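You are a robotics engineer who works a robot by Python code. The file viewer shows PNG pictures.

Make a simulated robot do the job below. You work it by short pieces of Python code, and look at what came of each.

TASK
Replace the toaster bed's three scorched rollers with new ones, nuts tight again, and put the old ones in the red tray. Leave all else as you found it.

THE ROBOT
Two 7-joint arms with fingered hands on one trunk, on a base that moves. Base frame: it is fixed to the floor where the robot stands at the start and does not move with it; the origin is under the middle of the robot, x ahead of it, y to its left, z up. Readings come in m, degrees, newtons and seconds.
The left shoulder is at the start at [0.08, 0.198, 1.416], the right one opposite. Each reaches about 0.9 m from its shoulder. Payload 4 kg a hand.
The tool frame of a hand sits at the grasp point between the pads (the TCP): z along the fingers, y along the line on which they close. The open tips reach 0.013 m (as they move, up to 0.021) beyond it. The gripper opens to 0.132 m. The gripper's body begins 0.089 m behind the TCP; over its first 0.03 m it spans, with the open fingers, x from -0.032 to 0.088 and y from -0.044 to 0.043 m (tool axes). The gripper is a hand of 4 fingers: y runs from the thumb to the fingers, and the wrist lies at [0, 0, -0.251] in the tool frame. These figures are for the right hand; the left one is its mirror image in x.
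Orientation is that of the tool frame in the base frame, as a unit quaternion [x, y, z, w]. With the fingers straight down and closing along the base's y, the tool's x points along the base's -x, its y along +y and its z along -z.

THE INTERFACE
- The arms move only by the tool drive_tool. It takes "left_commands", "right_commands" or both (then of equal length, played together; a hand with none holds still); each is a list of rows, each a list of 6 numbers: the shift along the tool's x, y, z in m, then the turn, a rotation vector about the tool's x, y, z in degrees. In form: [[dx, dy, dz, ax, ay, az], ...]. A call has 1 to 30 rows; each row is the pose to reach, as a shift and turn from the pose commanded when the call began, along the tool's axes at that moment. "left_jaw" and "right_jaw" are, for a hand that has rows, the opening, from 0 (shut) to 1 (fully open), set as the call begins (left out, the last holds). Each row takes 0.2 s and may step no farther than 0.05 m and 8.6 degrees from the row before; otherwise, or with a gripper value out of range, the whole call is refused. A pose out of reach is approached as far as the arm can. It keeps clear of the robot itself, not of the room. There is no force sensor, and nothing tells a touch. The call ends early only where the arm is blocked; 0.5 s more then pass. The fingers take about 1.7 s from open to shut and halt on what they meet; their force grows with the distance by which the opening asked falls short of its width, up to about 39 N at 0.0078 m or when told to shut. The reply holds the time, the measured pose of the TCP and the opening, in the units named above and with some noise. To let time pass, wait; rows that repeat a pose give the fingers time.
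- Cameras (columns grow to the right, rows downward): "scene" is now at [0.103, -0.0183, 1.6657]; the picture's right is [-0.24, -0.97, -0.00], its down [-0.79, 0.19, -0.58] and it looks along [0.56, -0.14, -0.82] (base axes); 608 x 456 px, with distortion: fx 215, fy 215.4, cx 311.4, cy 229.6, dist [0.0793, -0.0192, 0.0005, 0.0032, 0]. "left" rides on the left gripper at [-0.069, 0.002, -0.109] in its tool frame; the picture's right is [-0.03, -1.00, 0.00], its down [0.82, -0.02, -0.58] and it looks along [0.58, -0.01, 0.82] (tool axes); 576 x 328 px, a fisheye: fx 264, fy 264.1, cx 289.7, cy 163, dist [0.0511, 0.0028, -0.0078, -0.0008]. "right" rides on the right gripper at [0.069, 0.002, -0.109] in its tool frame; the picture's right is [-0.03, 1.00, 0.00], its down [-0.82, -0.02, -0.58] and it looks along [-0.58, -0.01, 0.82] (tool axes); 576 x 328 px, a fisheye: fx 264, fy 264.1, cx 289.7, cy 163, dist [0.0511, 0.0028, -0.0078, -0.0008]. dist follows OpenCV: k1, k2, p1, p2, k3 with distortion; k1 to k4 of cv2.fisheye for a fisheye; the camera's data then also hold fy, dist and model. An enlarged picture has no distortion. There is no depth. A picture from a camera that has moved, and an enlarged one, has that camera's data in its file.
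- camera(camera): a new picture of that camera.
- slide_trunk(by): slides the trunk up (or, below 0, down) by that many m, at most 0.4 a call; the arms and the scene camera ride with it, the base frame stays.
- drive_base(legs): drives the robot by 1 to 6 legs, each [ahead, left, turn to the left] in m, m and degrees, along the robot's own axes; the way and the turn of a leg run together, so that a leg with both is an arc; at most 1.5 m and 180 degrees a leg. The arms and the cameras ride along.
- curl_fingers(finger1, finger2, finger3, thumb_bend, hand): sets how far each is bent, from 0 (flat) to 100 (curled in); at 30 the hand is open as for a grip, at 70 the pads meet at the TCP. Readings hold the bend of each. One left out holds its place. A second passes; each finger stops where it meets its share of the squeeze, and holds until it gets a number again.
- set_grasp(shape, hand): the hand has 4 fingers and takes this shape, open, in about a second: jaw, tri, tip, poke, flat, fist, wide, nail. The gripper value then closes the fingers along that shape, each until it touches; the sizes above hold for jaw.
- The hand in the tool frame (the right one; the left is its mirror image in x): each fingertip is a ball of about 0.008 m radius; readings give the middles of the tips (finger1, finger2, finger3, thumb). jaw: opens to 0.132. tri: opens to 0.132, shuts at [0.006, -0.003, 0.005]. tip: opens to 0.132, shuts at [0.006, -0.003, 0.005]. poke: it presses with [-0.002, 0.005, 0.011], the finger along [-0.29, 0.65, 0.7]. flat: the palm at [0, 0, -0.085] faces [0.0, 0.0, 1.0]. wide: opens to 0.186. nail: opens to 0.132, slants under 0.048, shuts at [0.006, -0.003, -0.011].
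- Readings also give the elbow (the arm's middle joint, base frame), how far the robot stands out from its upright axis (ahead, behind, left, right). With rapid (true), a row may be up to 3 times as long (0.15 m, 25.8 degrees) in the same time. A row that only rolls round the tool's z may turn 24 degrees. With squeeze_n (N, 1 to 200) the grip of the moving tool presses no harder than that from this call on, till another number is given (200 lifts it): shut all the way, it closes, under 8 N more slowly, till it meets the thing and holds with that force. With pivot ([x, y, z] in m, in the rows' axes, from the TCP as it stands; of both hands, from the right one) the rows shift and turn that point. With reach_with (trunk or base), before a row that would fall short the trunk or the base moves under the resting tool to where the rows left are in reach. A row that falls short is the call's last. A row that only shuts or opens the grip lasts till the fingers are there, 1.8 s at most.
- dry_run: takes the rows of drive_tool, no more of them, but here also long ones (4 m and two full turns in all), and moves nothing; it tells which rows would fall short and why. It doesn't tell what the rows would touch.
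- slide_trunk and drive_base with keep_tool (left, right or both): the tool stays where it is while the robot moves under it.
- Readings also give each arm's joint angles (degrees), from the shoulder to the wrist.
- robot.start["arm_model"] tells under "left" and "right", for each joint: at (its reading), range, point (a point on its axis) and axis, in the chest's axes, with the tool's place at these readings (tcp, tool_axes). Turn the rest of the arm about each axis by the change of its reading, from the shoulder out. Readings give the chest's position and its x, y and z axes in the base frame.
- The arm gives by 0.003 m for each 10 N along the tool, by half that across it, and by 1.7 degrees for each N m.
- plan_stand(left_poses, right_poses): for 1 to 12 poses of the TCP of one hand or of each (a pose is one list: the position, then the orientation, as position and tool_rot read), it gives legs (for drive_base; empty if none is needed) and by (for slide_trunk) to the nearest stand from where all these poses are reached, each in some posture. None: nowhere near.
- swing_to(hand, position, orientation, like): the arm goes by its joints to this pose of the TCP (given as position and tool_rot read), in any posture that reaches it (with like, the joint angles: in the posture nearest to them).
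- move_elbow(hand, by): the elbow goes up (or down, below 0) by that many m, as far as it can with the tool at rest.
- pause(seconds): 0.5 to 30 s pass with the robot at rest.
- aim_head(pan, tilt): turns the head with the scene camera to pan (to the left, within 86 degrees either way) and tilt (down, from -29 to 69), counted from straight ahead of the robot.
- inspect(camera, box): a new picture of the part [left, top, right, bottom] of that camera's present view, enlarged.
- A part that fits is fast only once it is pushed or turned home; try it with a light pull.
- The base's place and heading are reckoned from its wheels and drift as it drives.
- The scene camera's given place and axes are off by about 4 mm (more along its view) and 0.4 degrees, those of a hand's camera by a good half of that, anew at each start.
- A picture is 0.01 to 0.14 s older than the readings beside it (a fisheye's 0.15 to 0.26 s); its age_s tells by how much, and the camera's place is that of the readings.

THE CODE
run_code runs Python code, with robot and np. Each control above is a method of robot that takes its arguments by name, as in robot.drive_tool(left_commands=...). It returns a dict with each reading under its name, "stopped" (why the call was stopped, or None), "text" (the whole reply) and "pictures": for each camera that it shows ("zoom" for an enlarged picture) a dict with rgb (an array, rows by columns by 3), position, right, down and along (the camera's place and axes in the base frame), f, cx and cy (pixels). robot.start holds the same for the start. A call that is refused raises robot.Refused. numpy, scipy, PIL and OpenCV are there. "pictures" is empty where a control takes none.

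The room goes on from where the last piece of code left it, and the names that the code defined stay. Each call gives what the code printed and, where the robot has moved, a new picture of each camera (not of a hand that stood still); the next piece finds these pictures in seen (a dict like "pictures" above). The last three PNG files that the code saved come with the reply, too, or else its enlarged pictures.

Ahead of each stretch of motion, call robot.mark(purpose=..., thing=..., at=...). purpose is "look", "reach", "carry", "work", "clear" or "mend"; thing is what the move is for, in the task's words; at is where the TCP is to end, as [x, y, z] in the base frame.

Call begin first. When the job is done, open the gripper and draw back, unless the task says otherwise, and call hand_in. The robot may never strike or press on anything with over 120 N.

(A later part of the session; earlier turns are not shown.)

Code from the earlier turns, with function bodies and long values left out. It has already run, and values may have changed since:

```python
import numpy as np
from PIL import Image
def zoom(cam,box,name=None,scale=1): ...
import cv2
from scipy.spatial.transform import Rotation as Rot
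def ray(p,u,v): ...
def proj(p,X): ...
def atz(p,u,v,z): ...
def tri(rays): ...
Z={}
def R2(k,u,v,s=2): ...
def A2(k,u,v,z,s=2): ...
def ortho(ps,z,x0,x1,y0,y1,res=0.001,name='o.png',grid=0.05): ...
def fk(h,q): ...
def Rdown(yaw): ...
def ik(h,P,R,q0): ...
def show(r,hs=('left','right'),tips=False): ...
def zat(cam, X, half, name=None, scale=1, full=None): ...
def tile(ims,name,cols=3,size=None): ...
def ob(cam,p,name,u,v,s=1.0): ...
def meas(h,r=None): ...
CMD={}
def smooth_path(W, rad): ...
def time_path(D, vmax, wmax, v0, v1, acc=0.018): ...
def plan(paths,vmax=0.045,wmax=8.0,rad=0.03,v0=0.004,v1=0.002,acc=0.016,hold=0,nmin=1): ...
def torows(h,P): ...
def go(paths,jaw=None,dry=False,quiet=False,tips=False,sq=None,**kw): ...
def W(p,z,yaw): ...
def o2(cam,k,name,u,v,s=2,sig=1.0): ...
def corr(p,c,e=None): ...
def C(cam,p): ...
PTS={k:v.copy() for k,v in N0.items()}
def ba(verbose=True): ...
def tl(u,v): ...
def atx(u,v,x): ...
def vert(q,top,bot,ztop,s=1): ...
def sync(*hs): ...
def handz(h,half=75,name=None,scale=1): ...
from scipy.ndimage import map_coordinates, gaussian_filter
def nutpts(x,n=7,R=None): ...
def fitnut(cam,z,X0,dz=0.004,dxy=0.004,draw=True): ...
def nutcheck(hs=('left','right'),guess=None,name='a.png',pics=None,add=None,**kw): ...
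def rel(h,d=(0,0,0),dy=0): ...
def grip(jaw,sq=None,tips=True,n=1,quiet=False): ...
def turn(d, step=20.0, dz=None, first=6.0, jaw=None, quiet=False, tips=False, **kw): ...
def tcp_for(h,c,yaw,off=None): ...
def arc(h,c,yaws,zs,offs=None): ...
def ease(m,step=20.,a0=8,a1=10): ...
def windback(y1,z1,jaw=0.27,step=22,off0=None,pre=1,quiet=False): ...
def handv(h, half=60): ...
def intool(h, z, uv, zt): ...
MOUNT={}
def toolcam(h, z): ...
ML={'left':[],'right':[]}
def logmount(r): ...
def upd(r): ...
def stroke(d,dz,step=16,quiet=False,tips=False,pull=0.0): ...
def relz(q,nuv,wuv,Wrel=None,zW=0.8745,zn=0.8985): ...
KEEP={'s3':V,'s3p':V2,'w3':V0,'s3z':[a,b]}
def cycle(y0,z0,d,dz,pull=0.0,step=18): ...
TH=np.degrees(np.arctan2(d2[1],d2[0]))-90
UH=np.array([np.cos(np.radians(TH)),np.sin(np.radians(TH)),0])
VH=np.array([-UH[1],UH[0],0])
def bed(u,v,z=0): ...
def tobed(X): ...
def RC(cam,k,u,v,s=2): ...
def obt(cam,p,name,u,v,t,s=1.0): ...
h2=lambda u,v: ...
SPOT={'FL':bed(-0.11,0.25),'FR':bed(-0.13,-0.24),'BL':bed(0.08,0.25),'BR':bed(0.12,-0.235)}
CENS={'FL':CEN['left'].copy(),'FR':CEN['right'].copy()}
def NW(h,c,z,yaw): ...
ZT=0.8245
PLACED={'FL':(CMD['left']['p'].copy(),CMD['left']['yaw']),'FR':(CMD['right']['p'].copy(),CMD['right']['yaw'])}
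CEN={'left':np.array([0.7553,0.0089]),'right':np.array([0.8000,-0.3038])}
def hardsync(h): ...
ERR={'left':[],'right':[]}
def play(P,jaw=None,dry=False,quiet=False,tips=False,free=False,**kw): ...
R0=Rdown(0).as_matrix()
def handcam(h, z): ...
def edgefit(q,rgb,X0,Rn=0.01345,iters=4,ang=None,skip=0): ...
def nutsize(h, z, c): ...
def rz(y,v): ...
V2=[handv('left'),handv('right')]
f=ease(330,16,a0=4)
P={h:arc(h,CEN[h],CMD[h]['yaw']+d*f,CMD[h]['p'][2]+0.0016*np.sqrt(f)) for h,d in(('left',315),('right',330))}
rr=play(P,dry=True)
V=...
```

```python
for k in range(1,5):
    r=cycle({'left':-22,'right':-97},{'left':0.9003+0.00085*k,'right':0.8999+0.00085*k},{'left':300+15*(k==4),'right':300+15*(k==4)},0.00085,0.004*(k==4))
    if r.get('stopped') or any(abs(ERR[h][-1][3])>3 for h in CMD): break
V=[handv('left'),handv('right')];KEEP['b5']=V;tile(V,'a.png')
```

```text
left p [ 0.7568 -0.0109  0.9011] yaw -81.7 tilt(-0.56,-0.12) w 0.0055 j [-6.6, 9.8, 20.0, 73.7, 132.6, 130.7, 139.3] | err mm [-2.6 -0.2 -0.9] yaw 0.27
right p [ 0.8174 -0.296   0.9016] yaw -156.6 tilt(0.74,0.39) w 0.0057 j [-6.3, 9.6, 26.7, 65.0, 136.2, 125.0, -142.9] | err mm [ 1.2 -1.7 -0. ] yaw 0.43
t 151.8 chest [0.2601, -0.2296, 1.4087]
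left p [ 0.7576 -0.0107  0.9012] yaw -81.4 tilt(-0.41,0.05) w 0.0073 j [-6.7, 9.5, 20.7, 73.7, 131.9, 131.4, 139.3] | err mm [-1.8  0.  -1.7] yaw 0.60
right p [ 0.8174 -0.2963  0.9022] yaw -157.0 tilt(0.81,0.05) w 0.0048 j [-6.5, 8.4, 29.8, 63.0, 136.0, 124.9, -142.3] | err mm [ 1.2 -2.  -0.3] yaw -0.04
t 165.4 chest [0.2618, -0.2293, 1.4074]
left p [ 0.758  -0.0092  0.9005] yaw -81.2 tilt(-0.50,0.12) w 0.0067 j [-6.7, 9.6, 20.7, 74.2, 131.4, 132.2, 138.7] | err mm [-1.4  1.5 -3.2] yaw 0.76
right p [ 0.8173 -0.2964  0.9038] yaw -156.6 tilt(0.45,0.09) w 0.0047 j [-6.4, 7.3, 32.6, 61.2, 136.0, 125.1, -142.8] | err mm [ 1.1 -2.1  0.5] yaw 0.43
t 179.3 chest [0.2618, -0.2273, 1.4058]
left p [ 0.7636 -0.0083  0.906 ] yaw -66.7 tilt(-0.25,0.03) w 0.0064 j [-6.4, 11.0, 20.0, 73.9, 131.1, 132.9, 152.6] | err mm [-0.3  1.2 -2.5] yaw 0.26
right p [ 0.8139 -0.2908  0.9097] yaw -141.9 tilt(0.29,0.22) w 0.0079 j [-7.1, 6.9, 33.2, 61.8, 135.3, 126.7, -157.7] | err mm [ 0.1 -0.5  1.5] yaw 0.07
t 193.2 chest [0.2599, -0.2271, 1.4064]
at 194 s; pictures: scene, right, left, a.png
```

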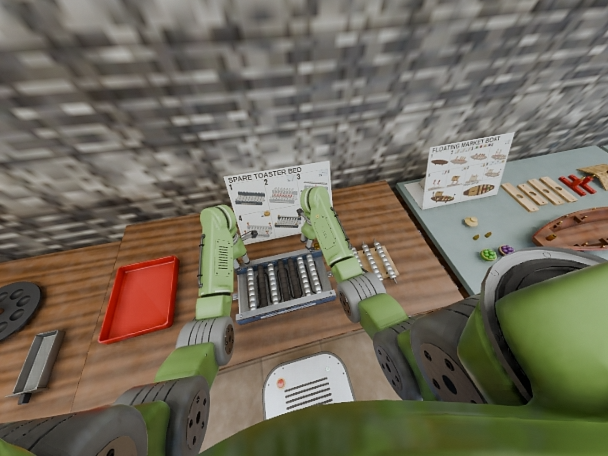

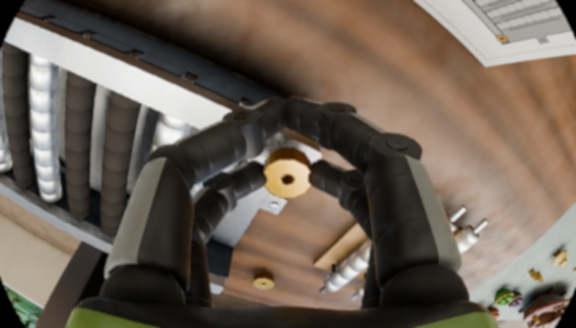

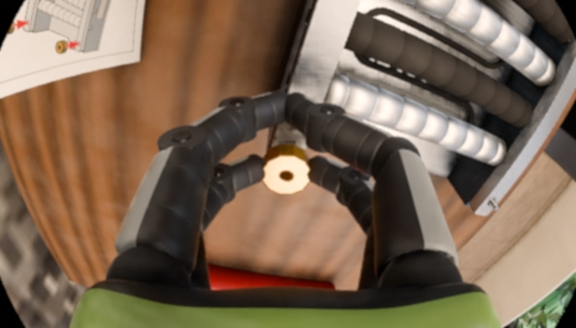

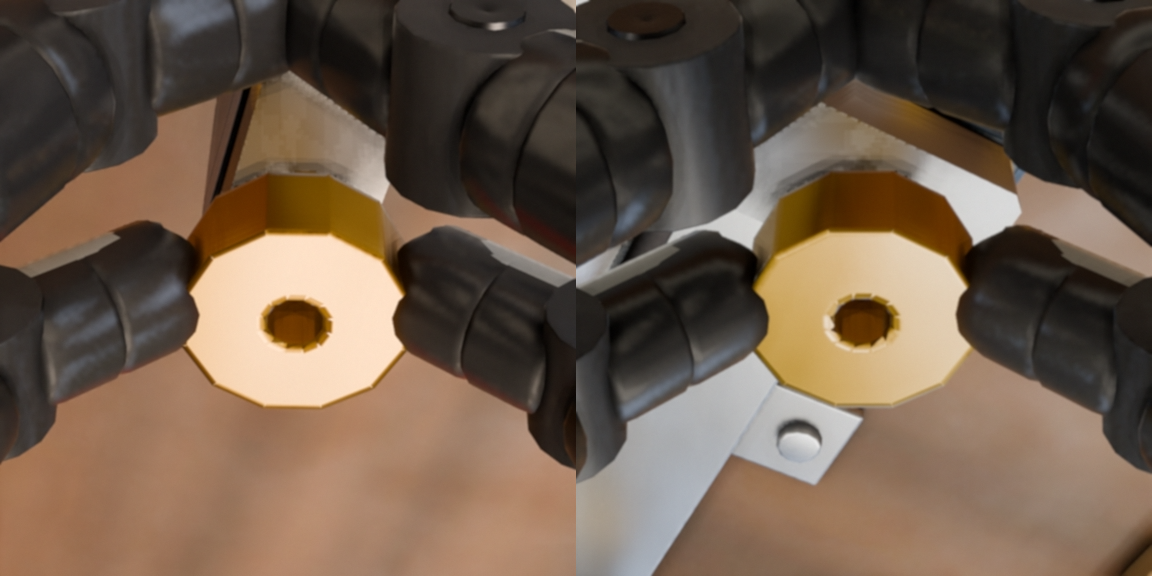

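```python
TILT={'left':np.zeros(3),'right':np.zeros(3)}
def settilt(h,tx,ty): TILT[h]=np.radians([ty,-tx,0.])
def torows(h,P):
    if not TILT[h].any():
        R0_=Rdown(CMD[h]['yaw']).as_matrix()
        return [[round(float(x),5) for x in list(R0_.T@(q[:3]-CMD[h]['p']))+[0,0,-(q[3]-CMD[h]['yaw'])]] for q in P]
    assert np.abs(P[:,3]-CMD[h]['yaw']).max()<176
    Rc=Rot.from_rotvec(TILT[h])*Rdown(CMD[h]['yaw']);out=[]
    for i,q in enumerate(P):
        f=(i+1)/len(P);Rt=Rot.from_rotvec(TILT[h]*(1-f))*Rdown(q[3])
        out.append([round(float(x),5) for x in list(Rc.inv().apply(q[:3]-CMD[h]['p']))+list((Rc.inv()*Rt).as_rotvec(degrees=True))])
    return out
_play2=play
def play(P,jaw=None,dry=False,**kw):
    r=_play2(P,jaw,dry,**kw)
    if not dry:
        for h in P: TILT[h]=np.zeros(3)
    return r
q=C('scene',Z['u4']);print('sheet',tobed(atz(q,95,118,ZT)),tobed(atz(q,380,61,ZT)))
for h in ERR: print(h,np.mean(ERR[h][-8:],0))
CENS['BL']=CEN['left'].copy();CENS['BR']=CEN['right'].copy()
SPOT['BR']=bed(0.135,-0.232)
robot.mark(purpose='carry',thing='back nuts',at=[float(SPOT['BR'][0]),float(SPOT['BR'][1]),0.837])
settilt('left',-0.3,0.1);settilt('right',0.45,0.15)
z0={h:meas(h)[0][2] for h in CMD}
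r=go({h:[rel(h,(0,0,0.007))] for h in CMD},vmax=0.005)
if all(meas(h)[0][2]-z0[h]>0.0045 for h in CMD):
    paths={h:[rel(h,(0,0,0.015)),NW(h,SPOT[n],0.925,112),NW(h,SPOT[n],0.865,98),NW(h,SPOT[n],z,98)] for h,n,z in(('left','BL',0.8385),('right','BR',0.837))}
    P=plan(paths,vmax=0.035,wmax=18,rad=0.015,acc=0.010,v1=0.001)
    r=play(P,rapid=True)
V=[handv('left'),handv('right')];KEEP['p2']=V;tile(V,'a.png')
```

```text
sheet [0.223  0.1413 0.8245] [ 0.2222 -0.2739  0.8245]
left [ -1.3423   1.1718  -1.775    0.196   -0.3421   0.1081 167.6875]
right [  0.9065  -0.9855   0.2      0.0125   0.4536   0.1844 167.6875]
Traceback (most recent call last):
  File "code55", line 26, in <module>
    r=go({h:[rel(h,(0,0,0.007))] for h in CMD},vmax=0.005)
  File "code15", line 60, in go
    return play(P,jaw,dry,quiet,tips,**({'squeeze_n':sq} if sq else {}))
TypeError: play() takes from 1 to 3 positional arguments but 5 were given
at 194 s; pictures: none, as the robot has not moved
```

```python
def go(paths,jaw=None,dry=False,quiet=False,tips=False,sq=None,rapid=False,pre=0,**kw):
    P=plan(paths,**kw)
    if pre: P={h:np.r_[[rel(h)]*pre,P[h]] for h in P}
    ex={}
    if sq: ex['squeeze_n']=sq
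    if rapid and not dry: ex['rapid']=True
    return play(P,jaw,dry,quiet=quiet,tips=tips,**ex)
r=go({h:[rel(h,(0,0,0.007))] for h in CMD},vmax=0.005)
if all(meas(h)[0][2]-z0[h]>0.0045 for h in CMD):
    paths={h:[rel(h,(0,0,0.015)),NW(h,SPOT[n],0.925,112),NW(h,SPOT[n],0.865,98),NW(h,SPOT[n],z,98)] for h,n,z in(('left','BL',0.8385),('right','BR',0.837))}
    P=plan(paths,vmax=0.035,wmax=18,rad=0.015,acc=0.010,v1=0.001)
    r=play(P,rapid=True)
V=[handv('left'),handv('right')];KEEP['p2']=V;tile(V,'a.png')
```

```text
left p [ 0.7623 -0.0072  0.9139] yaw -67.0 tilt(0.19,-0.13) w 0.0064 j [-6.3, 10.1, 21.4, 74.9, 129.9, 134.7, 151.0] | err mm [-1.6  2.3 -1.6] yaw 0.00
right p [ 0.813  -0.2907  0.9161] yaw -142.1 tilt(-0.11,-0.04) w 0.0079 j [-7.1, 6.9, 34.5, 61.4, 133.7, 128.9, -158.9] | err mm [-0.8 -0.4  1. ] yaw -0.08
t 197.0 chest [0.2601, -0.2274, 1.4064]
left p [0.7241 0.1173 0.837 ] yaw 98.0 tilt(0.16,0.01) w 0.0064 j [10.4, -0.1, 36.3, 54.3, 144.8, 109.5, -45.8] | err mm [-0.2  1.8 -1.5] yaw 0.03
right p [ 0.8518 -0.3899  0.8378] yaw 97.7 tilt(-0.01,0.16) w 0.0079 j [5.5, 22.1, 9.3, 58.9, 144.7, 109.6, -40.6] | err mm [-0.8 -0.6  0.8] yaw -0.30
t 200.7 chest [0.2601, -0.2273, 1.4064]
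at 201 s; pictures: scene, right, left, a.png
```

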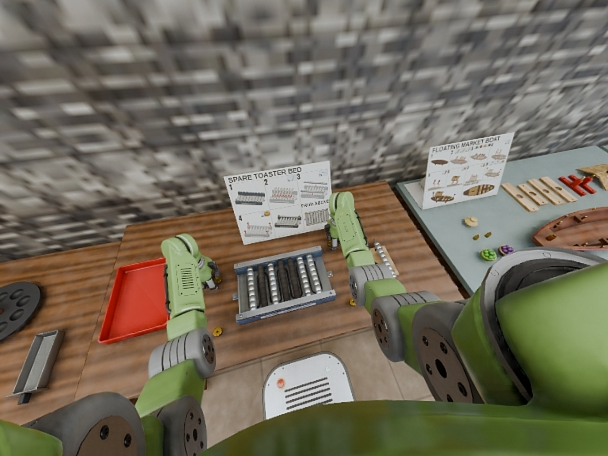

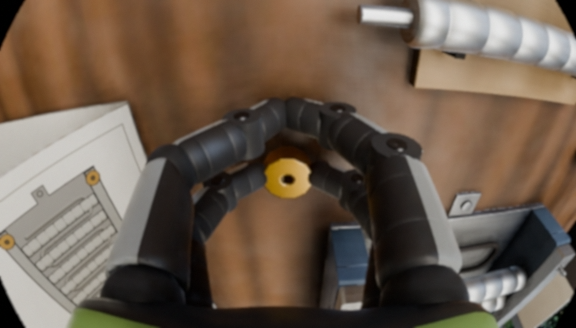

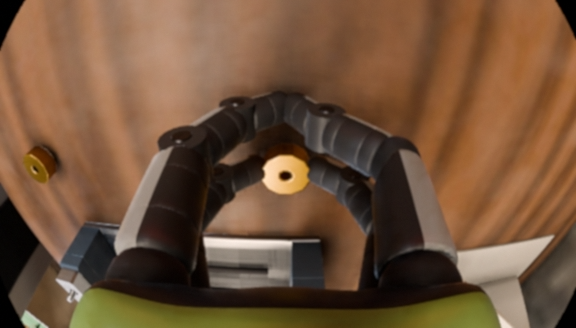

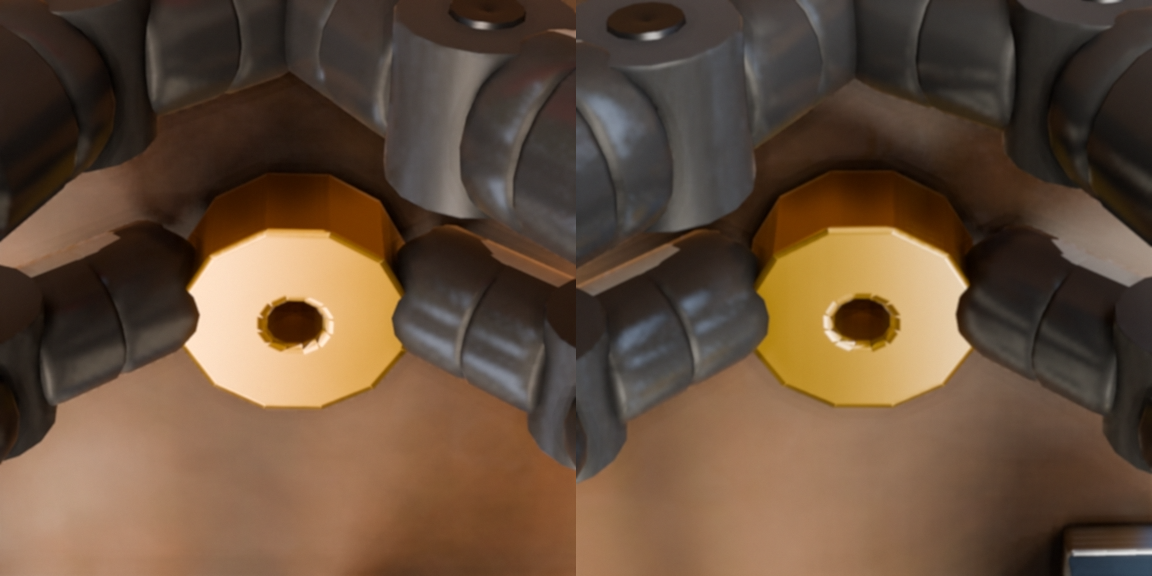

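```python
Z['w1']=zoom('scene',[215,150,345,250]);Z['w2']=zoom('scene',[215,235,365,360])
q1=C('scene',Z['w1']);q2=C('scene',Z['w2'])
def orthob(ps,z,u0,u1,v0,v1,res=0.0005,name='o.png',grid=0.02):
    us=np.arange(u1,u0,-res);vs=np.arange(v1,v0,-res);UU,VV=np.meshgrid(us,vs,indexing='ij')
    P=bed(0,0,z)+UU.reshape(-1,1)*UH+VV.reshape(-1,1)*VH;out=np.zeros(UU.shape+(3,),np.uint8)
    for p in ps:
        uv=proj(p,P).reshape(UU.shape+(2,)).astype(np.float32);im=cv2.remap(p['rgb'],uv[...,0],uv[...,1],cv2.INTER_CUBIC);h,w=p['rgb'].shape[:2]
        m=(uv[...,0]>=0)&(uv[...,0]<w-1)&(uv[...,1]>=0)&(uv[...,1]<h-1)&(((P-p['position'])@p['along']).reshape(UU.shape)>0);out[m]=im[m]
    if grid:
        for u in np.arange(np.ceil(u0/grid)*grid,u1,grid):
            r=int(round((u1-u)/res));cv2.putText(out,'%.0f'%(u*1000),(2,r+4),0,0.4,(0,255,255),1)
            for v in np.arange(np.ceil(v0/grid)*grid,v1,grid): cv2.circle(out,(int(round((v1-v)/res)),r),1,(0,255,255),-1)
        for v in np.arange(np.ceil(v0/grid)*grid,v1,grid): cv2.putText(out,'%.0f'%(v*1000),(int(round((v1-v)/res))-12,12),0,0.35,(0,255,255),1)
    if name: Image.fromarray(out).save(name)
    return out
orthob([C('scene',Z['v1'])],0.868,-0.13,0.13,-0.2,0.2,0.0003,'a.png')
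orthob([q1,q2],ZT,-0.28,0.3,-0.35,0.35,0.0007,'b.png',0.05)
Image.fromarray(Z['w1']['rgb']).resize((1216,908)).save('c.png')
```

```text
at 203 s; pictures: a.png, b.png, c.png
```

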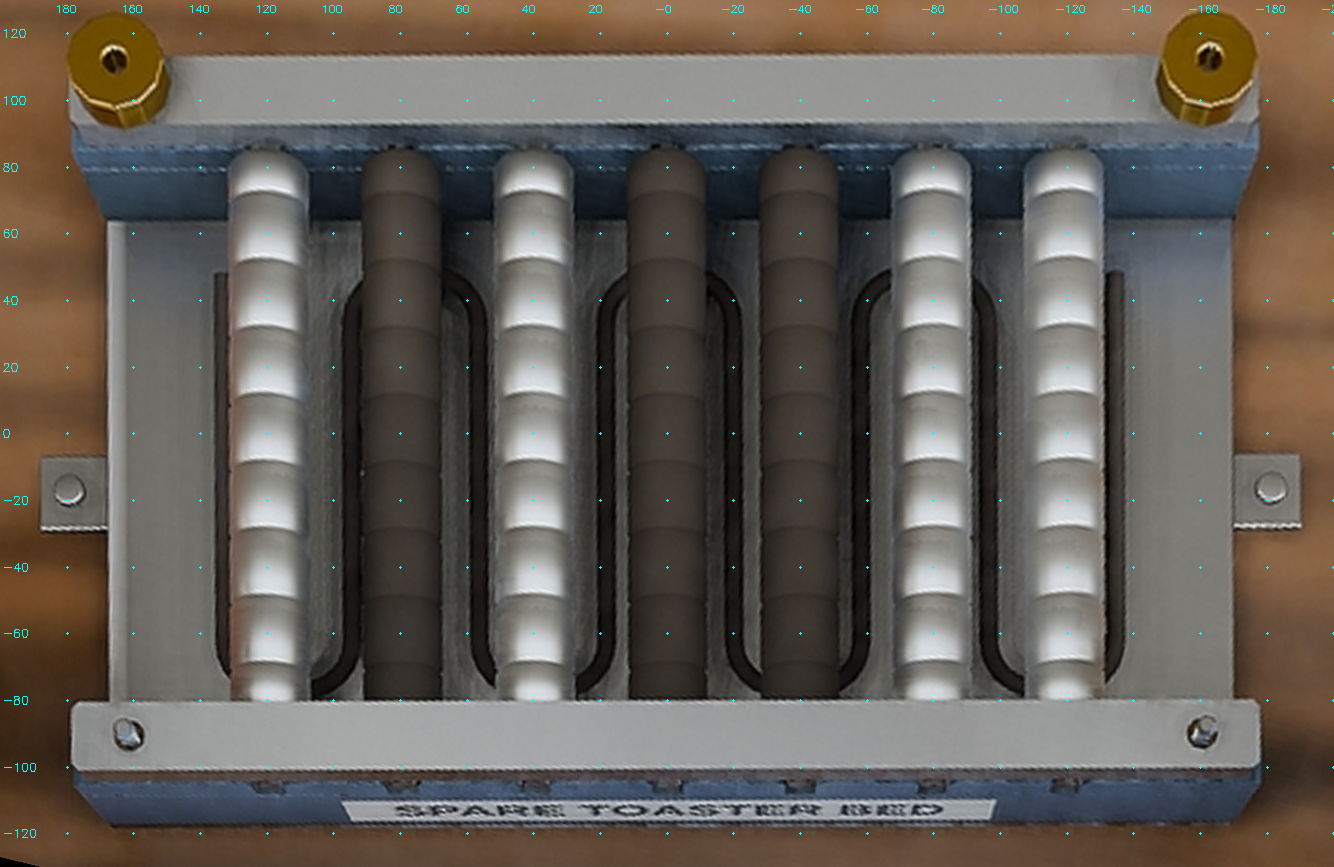

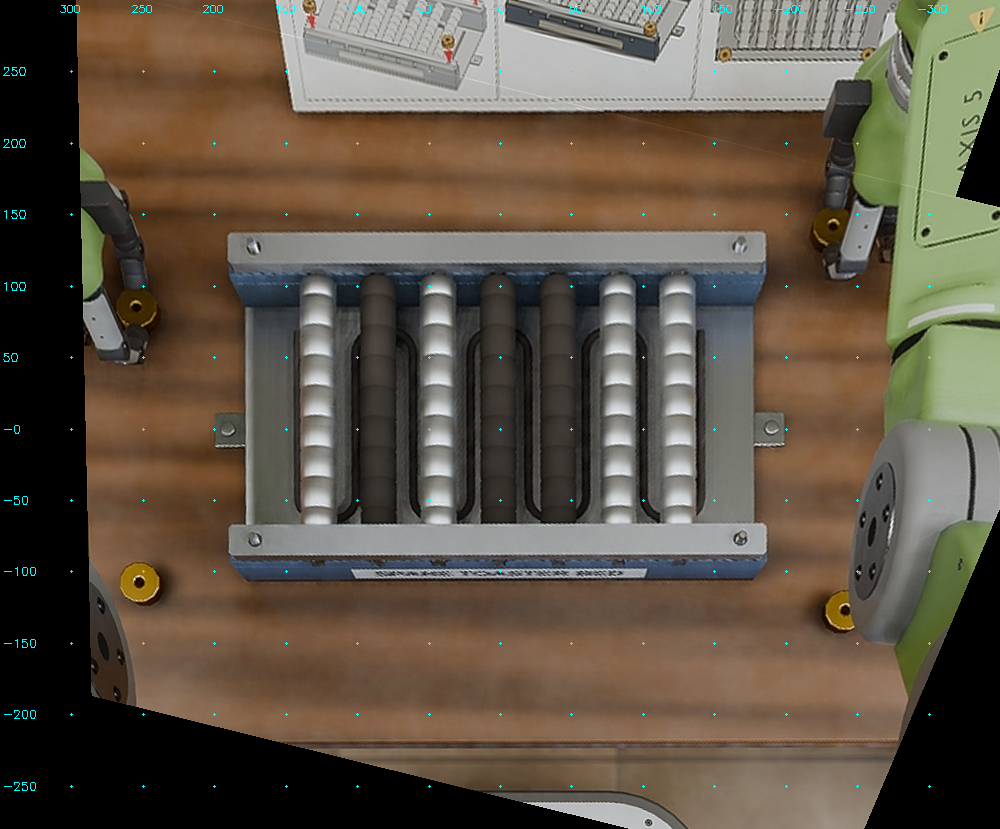

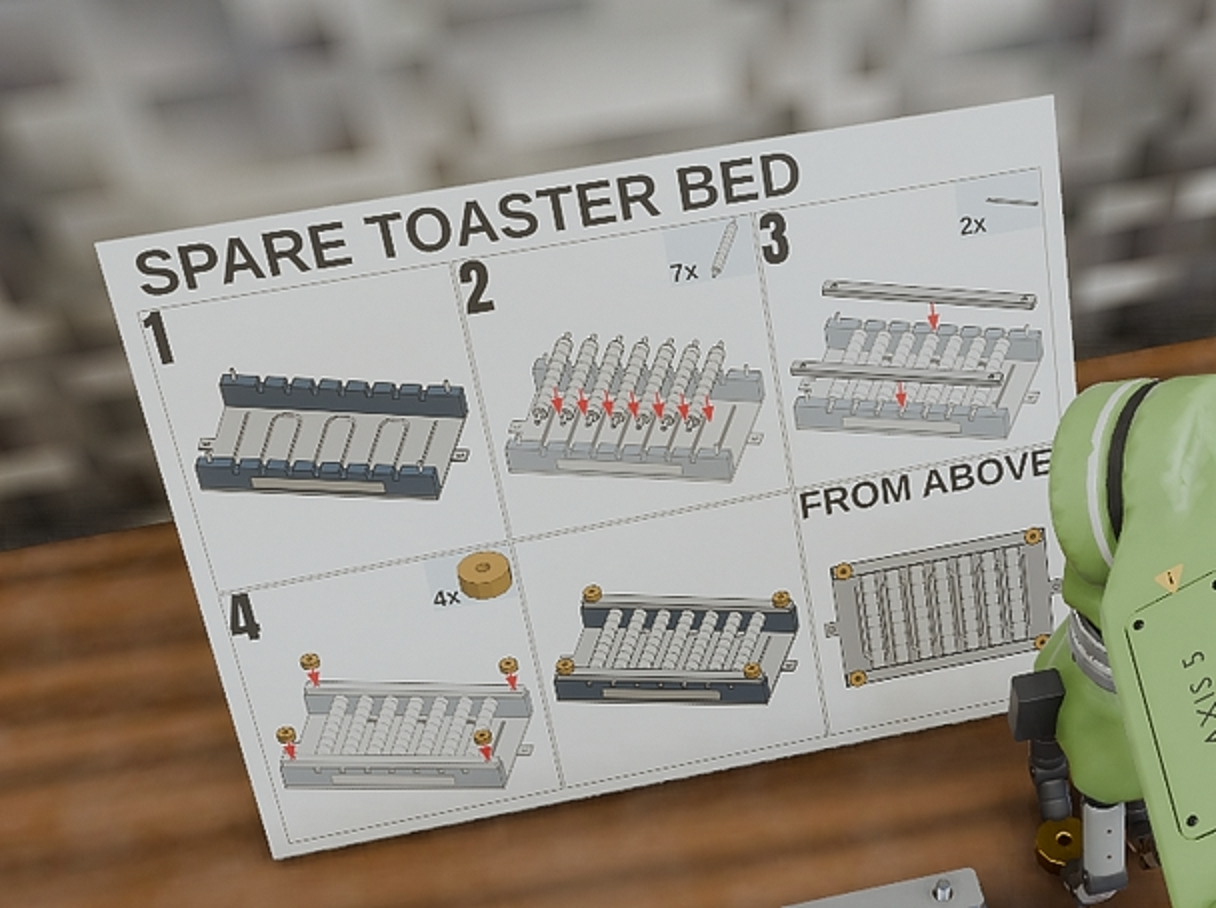

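```python
for z in(1.0,1.05,1.1,1.15):
    a=tobed(atz(q1,48,121,z));b=tobed(atz(q1,526,48,z));print(z,a,np.linalg.norm(a-b))
def rebase(h,d): CMD[h]['p']=CMD[h]['p']+np.array(d)/1000.
rebase('left',(-.8,1.8,-1.6));rebase('right',(-.5,-.5,.6))
PLACED['BL']=(CMD['left']['p'].copy(),98);PLACED['BR']=(CMD['right']['p'].copy(),98)
YB=TH+90
def BW(u,v,z,yaw): return list(bed(u,v,z))+[yaw]
paths={'left':[rel('left',(0,0,0.095)),BW(0.095,0.12,0.925,YB),BW(0.095,0.12,0.8868,YB)],
       'right':[rel('right',(0,0,0.095)),BW(0.095,-0.12,0.925,YB),BW(0.095,-0.12,0.8868,YB)]}
go(paths,dry=True,vmax=0.04,acc=0.010,rad=0.03,v1=0.001,pre=2)
robot.mark(purpose='reach',thing='back bar',at=[float(x) for x in bed(0.095,-0.12,0.887)])
r=go(paths,jaw={'left':0.26,'right':0.26},vmax=0.04,acc=0.010,rad=0.03,v1=0.001,pre=2)
def barv(h): return zoom(h,{'left':[195,20,375,200],'right':[198,24,378,204]}[h])
V=[barv('left'),barv('right')];KEEP['bb0']=V;tile(V,'a.png')
```

```text
1.0 [0.4781 0.1687 1.    ] 0.4820535336829097
1.05 [0.4165 0.1539 1.05  ] 0.4452329077509151
1.1 [0.3549 0.1392 1.1   ] 0.4084122818189207
1.15 [0.2933 0.1244 1.15  ] 0.37159165588692633
13 rows: every row is in reach
left fingertips at the last pose, as now bent (base frame): [[0.752, -0.012, 0.882], [0.745, -0.05, 0.883], [0.78, -0.045, 0.883], [0.761, -0.011, 0.883]]
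right fingertips at the last pose, as now bent (base frame): [[0.793, -0.285, 0.883], [0.775, -0.251, 0.882], [0.81, -0.246, 0.882], [0.803, -0.283, 0.884]]
left p [ 0.7604 -0.0298  0.8858] yaw 98.0 tilt(0.16,0.01) w 0.0349 j [-9.3, 0.8, 41.4, 54.8, 139.6, 119.0, -31.0] | err mm [ 0.2 -1.  -1. ] yaw -0.18
right p [ 0.794  -0.2657  0.8879] yaw 97.7 tilt(0.00,-0.00) w 0.0344 j [-10.7, 11.1, 18.3, 72.4, 134.9, 127.0, -34.1] | err mm [-0.5  0.7  1.1] yaw -0.51
t 209.0 chest [0.2598, -0.2281, 1.4067]
at 209 s; pictures: scene, right, left, a.png
```

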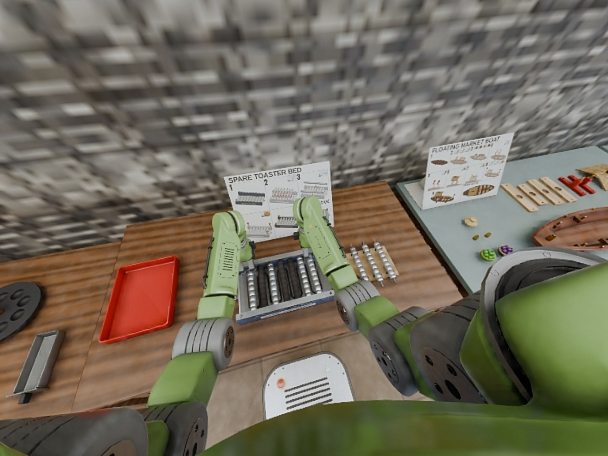

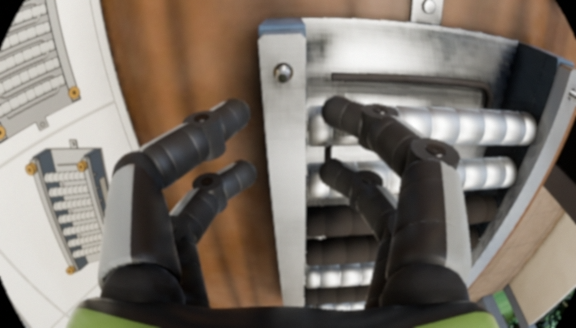

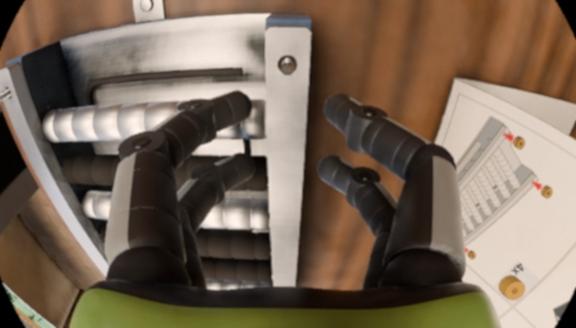

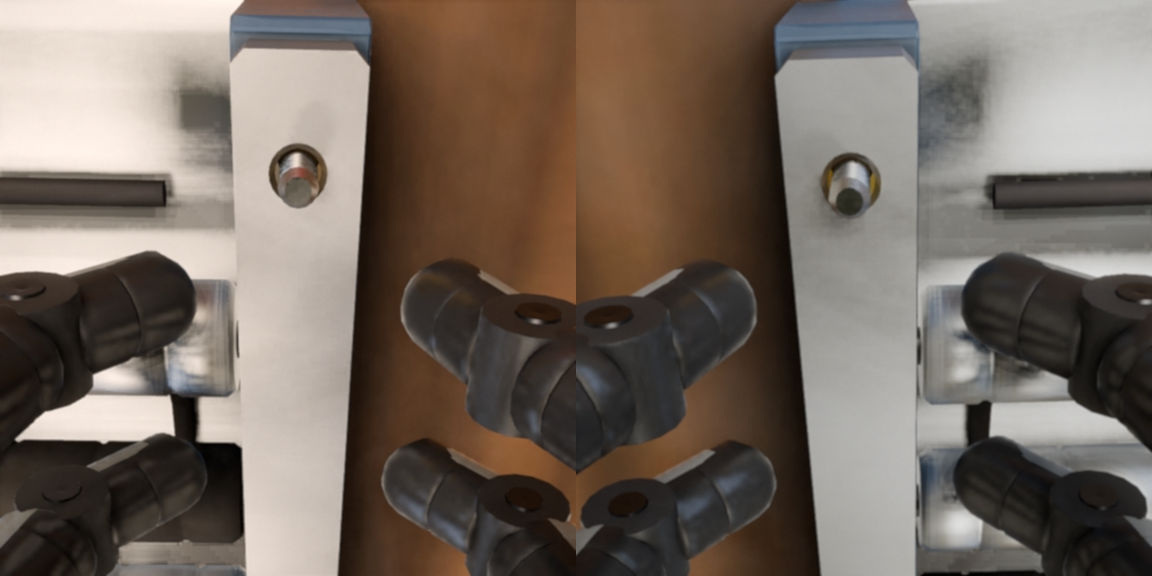

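```python
def edges_row(rgb,row,u0,u1,n=2):
    g=gaussian_filter(rgb.astype(float),(1.5,1.0,0),order=(0,1,0));s=np.linalg.norm(g[int(row),u0:u1],axis=1)
    k=int(np.argmax(s));k=min(max(k,1),len(s)-2);return u0+k+0.5*(s[k-1]-s[k+1])/(s[k-1]-2*s[k]+s[k+1])
for h,z,hole,tip,ea in(('left',V[0],(298,173),(299,193),((225,240),(355,372))),('right',V[1],(275,182),(273,202),((198,215),(335,348)))):
    q=handcam(h,z);row=hole[1]+55
    a=edges_row(z['rgb'],row,*ea[0]);b=edges_row(z['rgb'],row,*ea[1])
    for zt in(0.002,0,-0.002):
        A=atz(q,a,row,zt);B=atz(q,b,row,zt);print(h,zt,'width',round(abs(A-B)[1]*1000,2),'mid y',round((A+B)[1]*500,2),'hole',np.round(atz(q,*hole,zt)*1000,1))
    print('   world',tobed(atz(C(h,z),*hole,0.8865)))
```

```text
left 0.002 width 18.41 mid y 0.9 hole [41.6  0.9  2. ]
left 0 width 18.75 mid y 0.91 hole [41.1  0.9  0. ]
left -0.002 width 19.08 mid y 0.91 hole [40.6  0.9 -2. ]
   world [0.0937 0.159  0.8865]
right 0.002 width 18.47 mid y -0.59 hole [-39.4  -0.5   2. ]
right 0 width 18.82 mid y -0.65 hole [-38.9  -0.6   0. ]
right -0.002 width 19.16 mid y -0.71 hole [-38.3  -0.6  -2. ]
   world [ 0.0943 -0.1578  0.8865]
at 209 s; pictures: none, as the robot has not moved
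```

```python
def edges_col(rgb,col,v0,v1):
    g=gaussian_filter(rgb.astype(float),(1.0,2.0,0),order=(1,0,0));s=np.linalg.norm(g[v0:v1,int(col)],axis=1)
    k=int(np.argmax(s));k=min(max(k,1),len(s)-2);return v0+k+0.5*(s[k-1]-s[k+1])/(s[k-1]-2*s[k]+s[k+1])
def cyl(q,e1,e2,rad):
    o,a=ray(q,*e1);_,b=ray(q,*e2);half=np.arccos(a@b)/2;m=(a+b)/np.linalg.norm(a+b);return o+m*rad/np.sin(half),m,o
for h,z,col,rows in(('left',V[0],222,[(274,288),(388,402),(436,450),(536,550)]),('right',V[1],360,[(279,293),(396,410),(442,456),(542,556)])):
    q=handcam(h,z);e=[edges_col(z['rgb'],col,*r_) for r_ in rows];print(h,np.round(e,1))
    c1,m1,o=cyl(q,(col,e[0]),(col,e[1]),.012);c2,m2,o=cyl(q,(col,e[2]),(col,e[3]),.012);print(c1*1000,c2*1000)
    for zt in(-.017,-.019,-.021,-.024): print(zt,(o+m1*(zt-o[2])/m1[2])[0]*1000,((o+m1*(zt-o[2])/m1[2])-(o+m2*(zt-o[2])/m2[2]))[0]*1000)
```

```text
left [279.1 396.7 442.3 543. ]
[  0.4095  16.1082 -29.4915] [-39.9773  17.6792 -29.7503]
-0.017 6.431410606867298 36.639676313847964
-0.019 5.467240862121081 37.20787011916962
-0.021 4.503071117374871 37.77606392449129
-0.024 3.056816500255563 38.62835463247377
right [284.8 404.2 447.8 547.8]
[  1.5946  14.7327 -28.0363] [ 44.5846  16.274  -32.1813]
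-0.017 -4.060528094936178 -36.47920695194504
-0.019 -3.0357123239677932 -37.05714371920522
-0.021 -2.0108965529994083 -37.63508048646544
-0.024 -0.4736728965468312 -38.50198563735572
at 209 s; pictures: none, as the robot has not moved
```

```python
a=zat('scene',SPOT['FL']+[0,0,.83],8);b=zat('scene',SPOT['BL']+[0,0,.83],8)
c=zoom('left',[0,65,50,125]);d=zoom('right',[526,60,576,130])
tile([a,b,c,d],'a.png',2)
e=zoom('left',[0,30,110,200]);f_=zoom('right',[466,30,576,200]);tile([e,f_],'b.png');KEEP['side']=[e,f_,c,d]
```

```text
at 209 s; pictures: a.png, b.png
```

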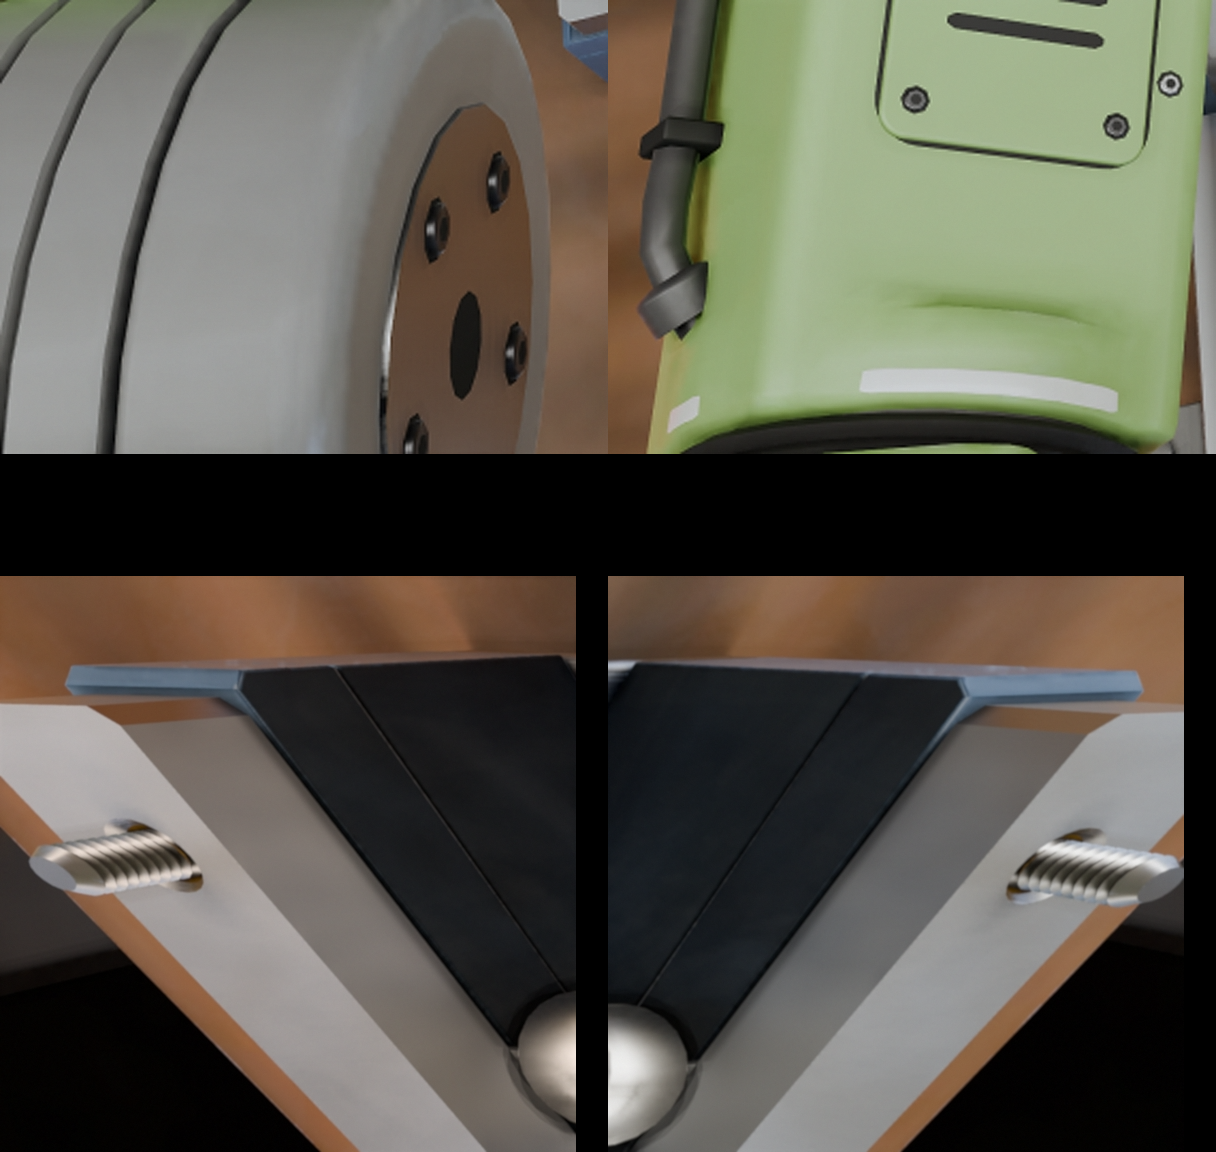

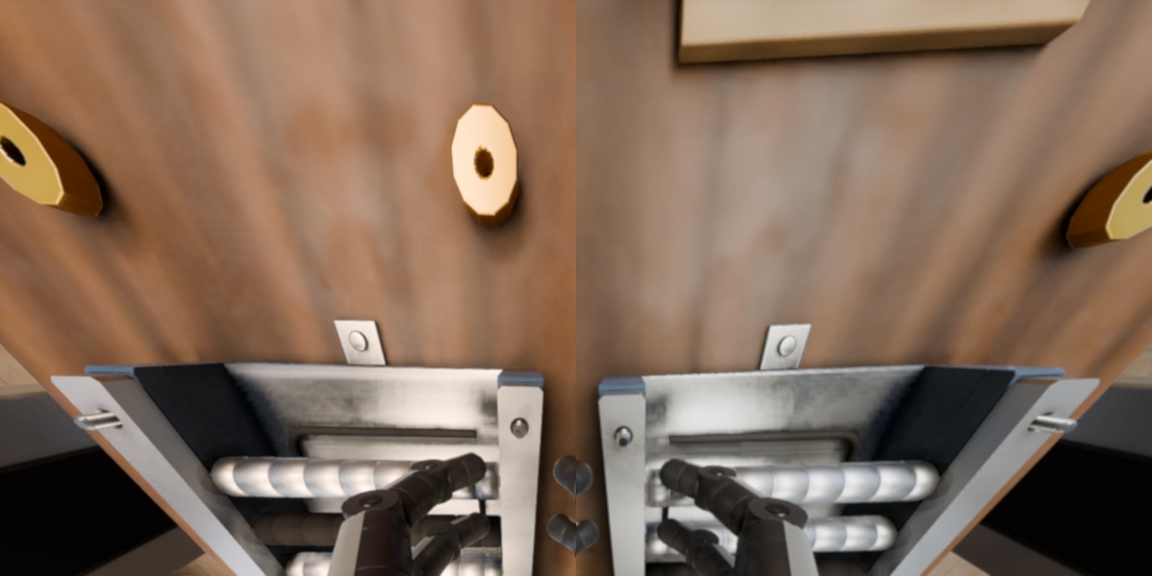

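```python
def onaxis(q,uv,ax):
    o,d=ray(q,*uv);t=((ax[:2]-o[:2])@d[:2])/(d[:2]@d[:2]);X=o+t*d;return X[2],np.round((X[:2]-ax[:2])*1000,1)
print('L hole',onaxis(C('left',c),(153,280),PTS['FL']),'tip',onaxis(C('left',c),(53,290),PTS['FL']))
print('R hole',onaxis(C('right',d),(1056-608,865-576),PTS['FR']),'tip',onaxis(C('right',d),(1160-608,882-576),PTS['FR']))
# relative: same picture pair gives bar top in the hand frame from the stud spacing 0.190
for h,z0,uv0,z1,uv1 in(('left',V[0],(298,173),c,(153,280)),('right',V[1],(275,182),d,(448,289))):
    for zt in(-.004,-.006,-.008):
        A=atz(handcam(h,z0),*uv0,zt);B=atz(handcam(h,z1),*uv1,zt);print(h,zt,np.linalg.norm(A-B),A*1000,np.degrees(np.arctan2(*(A-B)[[0,1]])))
```

```text
L hole (np.float64(0.8803548737543516), array([ 0.3, -0.8])) tip (np.float64(0.8885568651268321), array([ 0.1, -0.2]))
R hole (np.float64(0.8813088778499432), array([0. , 1.3])) tip (np.float64(0.8900673961087929), array([0. , 1.2]))
left -0.004 0.18513120112072068 [40.0746  0.9185 -4.    ] 179.60449584233174
left -0.006 0.1883239732814047 [39.5825  0.9252 -6.    ] 179.60449584233174
left -0.008 0.19151674544208874 [39.0905  0.9318 -8.    ] 179.60449584233174
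right -0.004 0.18450842647642174 [-37.7765  -0.688   -4.    ] 179.51979119495783
right -0.006 0.1877671572920584 [-37.2295  -0.7464  -6.    ] 179.51979119495783
right -0.008 0.19102588810769505 [-36.6825  -0.8048  -8.    ] 179.51979119495783
at 209 s; pictures: none, as the robot has not moved
```

```python
ZT=0.8185;ZBAR=0.8805;ZAX=0.8575
r=go({h:[rel(h,(0,0,-0.006))] for h in CMD},vmax=0.005,quiet=True)
r=grip({'left':0,'right':0},sq=25)
V=[barv('left'),barv('right')];KEEP['bb1']=V;tile(V,'a.png')
BARPOSE={'B':{h:dict(p=CMD[h]['p'].copy(),yaw=CMD[h]['yaw']) for h in CMD}}
```

```text
left p [ 0.7604 -0.0279  0.8814] yaw 98.0 tilt(0.24,0.10) w 0.0168 j [-9.3, 0.9, 40.5, 54.8, 140.2, 117.8, -30.4] | err mm [0.2 0.9 0.6] yaw -0.18
    tips [[-0.0179, 0.0148, 0.0034], [0.0183, 0.0153, 0.0044], [0.0182, -0.0142, 0.0033], [-0.018, -0.0139, 0.0036]] bend [66.0, 66.0, 67.0, 65.0]
right p [ 0.7946 -0.2669  0.8815] yaw 98.4 tilt(0.00,-0.00) w 0.0142 j [-10.7, 11.6, 17.3, 71.7, 136.0, 125.2, -33.6] | err mm [ 0.1 -0.5  0.7] yaw 0.23
    tips [[0.0183, 0.0163, 0.0054], [-0.0181, 0.0156, 0.0049], [-0.0177, -0.0143, 0.005], [0.0175, -0.0136, 0.0054]] bend [66.0, 66.0, 67.0, 66.0]
t 211.4 chest [0.2603, -0.228, 1.4066]
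at 211 s; pictures: scene, right, left, a.png
```

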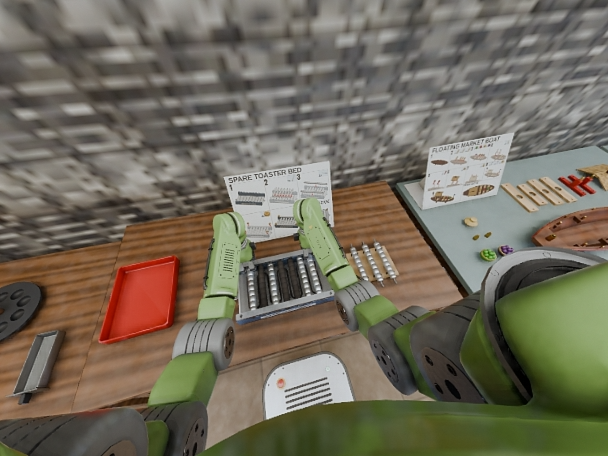

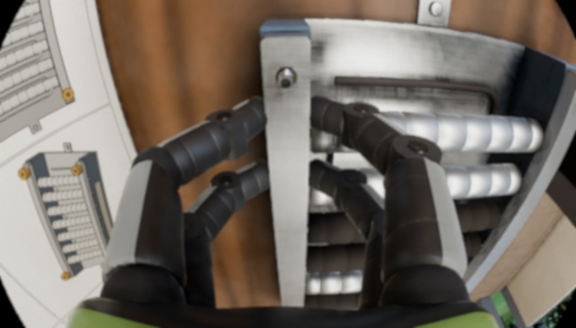

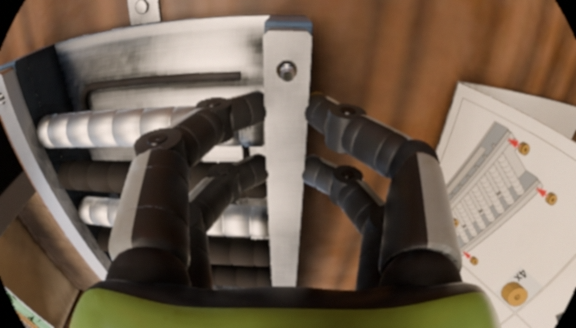

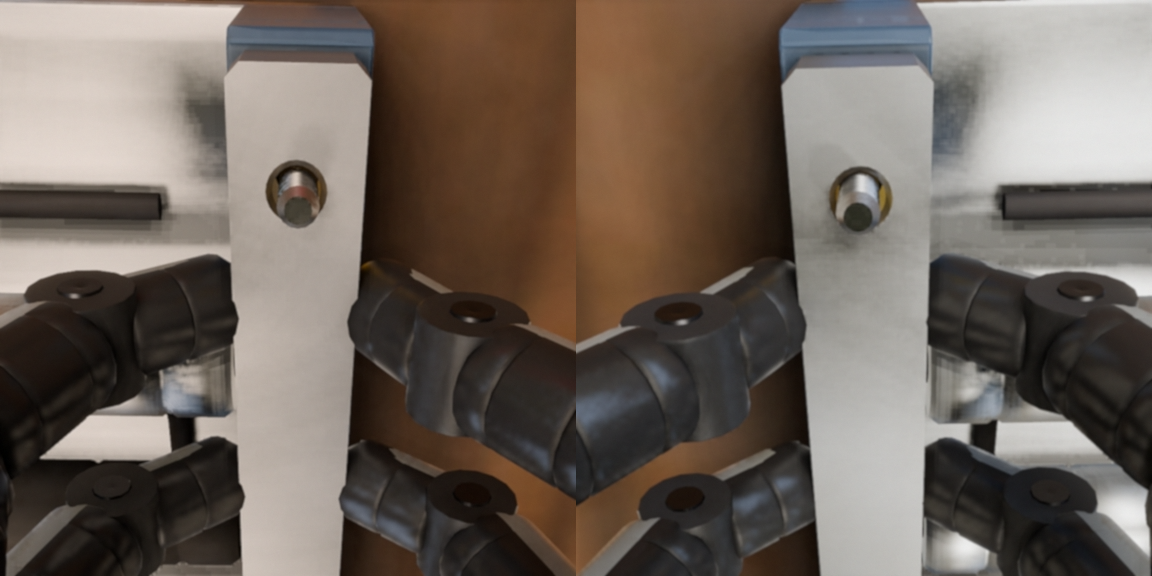

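```python
def both(ds,**kw): return go({h:[rel(h,d[0]*UH+d[1]*VH+np.array([0,0,d[2]])) for d in ds] for h in('left','right')},**kw)
robot.mark(purpose='carry',thing='back bar',at=[float(x) for x in bed(0.172,-0.12,0.8315)])
r=both([(0,0,0.028)],vmax=0.012,v0=0.002,acc=0.003)
V=[barv('left'),barv('right')];KEEP['bb2']=V;tile(V,'a.png')
```

```text
left p [ 0.7595 -0.0298  0.9097] yaw 98.0 tilt(0.48,0.03) w 0.0168 j [-9.2, -0.6, 44.9, 55.7, 136.8, 123.7, -34.0] | err mm [-0.7 -1.   0.9] yaw -0.18
right p [ 0.7945 -0.2665  0.9093] yaw 98.4 tilt(0.00,-0.00) w 0.0143 j [-10.8, 10.2, 21.7, 73.3, 131.1, 132.8, -38.4] | err mm [-0.  -0.1  0.5] yaw 0.14
t 212.9 chest [0.2597, -0.2269, 1.4058]
at 213 s; pictures: scene, right, left, a.png
```

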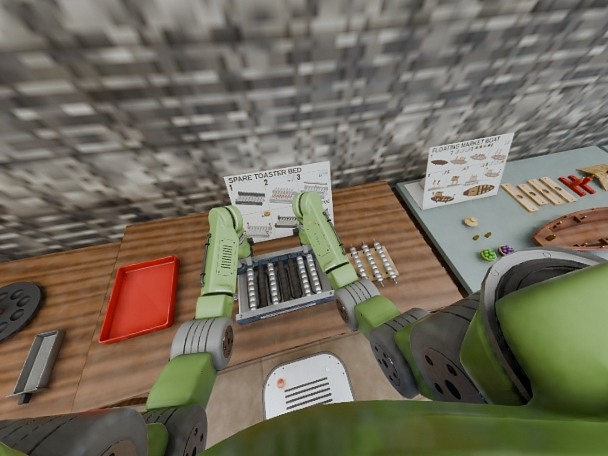

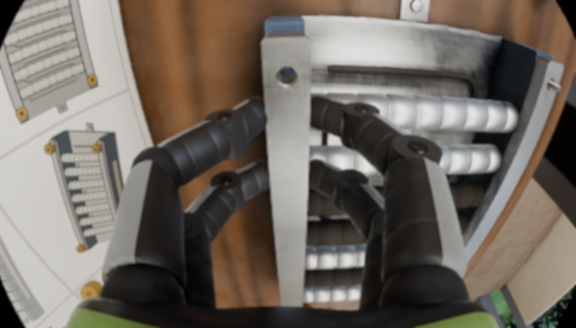

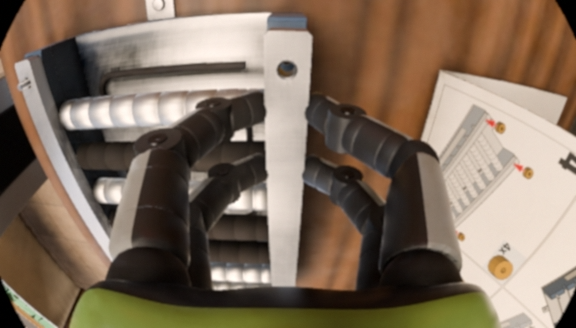

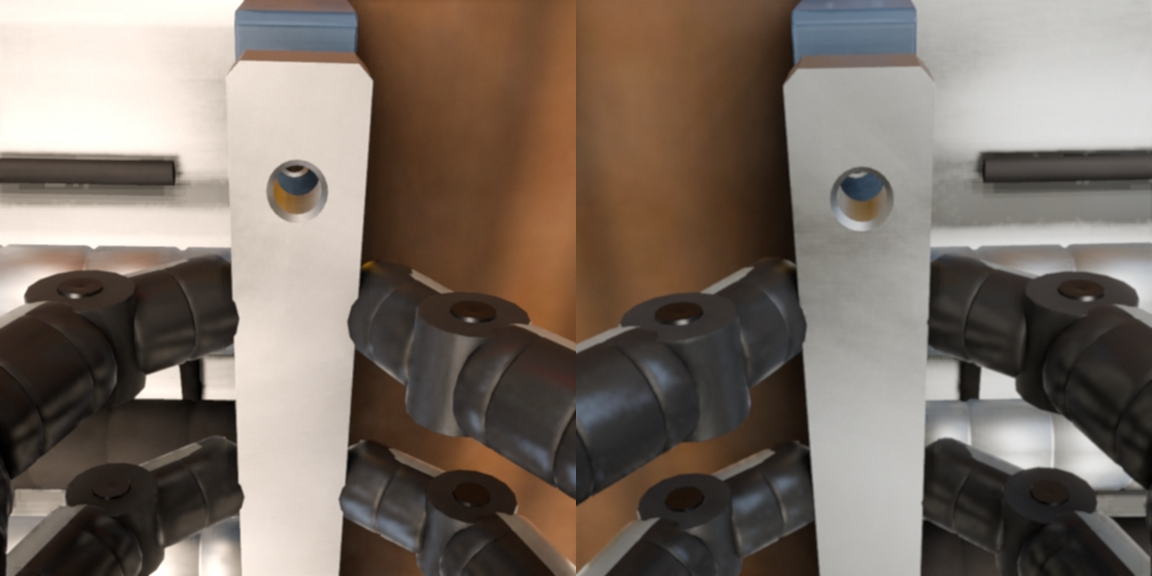

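```python
ds=[(0.012,0,0.008),(0.077,0,0.006),(0.077,0,-0.0775)]
rr=both(ds,dry=True,vmax=0.03,acc=0.007,rad=0.02,v1=0.0007)
if 'every row' in rr['text']:
    r=both(ds,vmax=0.03,acc=0.007,rad=0.02,v1=0.0007)
    V=[barv('left'),barv('right')];KEEP['bb3']=V;tile(V,'a.png')
```

```text
9 rows: every row is in reach
left fingertips at the last pose, as now bent (base frame): [[0.819, -0.003, 0.828], [0.824, -0.038, 0.828], [0.853, -0.034, 0.828], [0.848, 0.002, 0.828]]
right fingertips at the last pose, as now bent (base frame): [[0.858, -0.275, 0.827], [0.854, -0.24, 0.827], [0.883, -0.236, 0.827], [0.888, -0.272, 0.827]]
left p [ 0.836  -0.0191  0.8329] yaw 98.4 tilt(0.25,-0.06) w 0.0168 j [-7.8, 29.5, 16.6, 34.7, 150.7, 96.4, -21.1] | err mm [-0.4 -1.3  1.6] yaw 0.14
right p [ 0.8711 -0.2553  0.8332] yaw 98.4 tilt(0.16,0.01) w 0.0143 j [-9.2, 36.4, 1.3, 45.1, 149.5, 99.3, -21.6] | err mm [0.4 0.1 1.9] yaw 0.23
t 215.1 chest [0.2595, -0.2269, 1.4059]
at 215 s; pictures: scene, right, left, a.png
```

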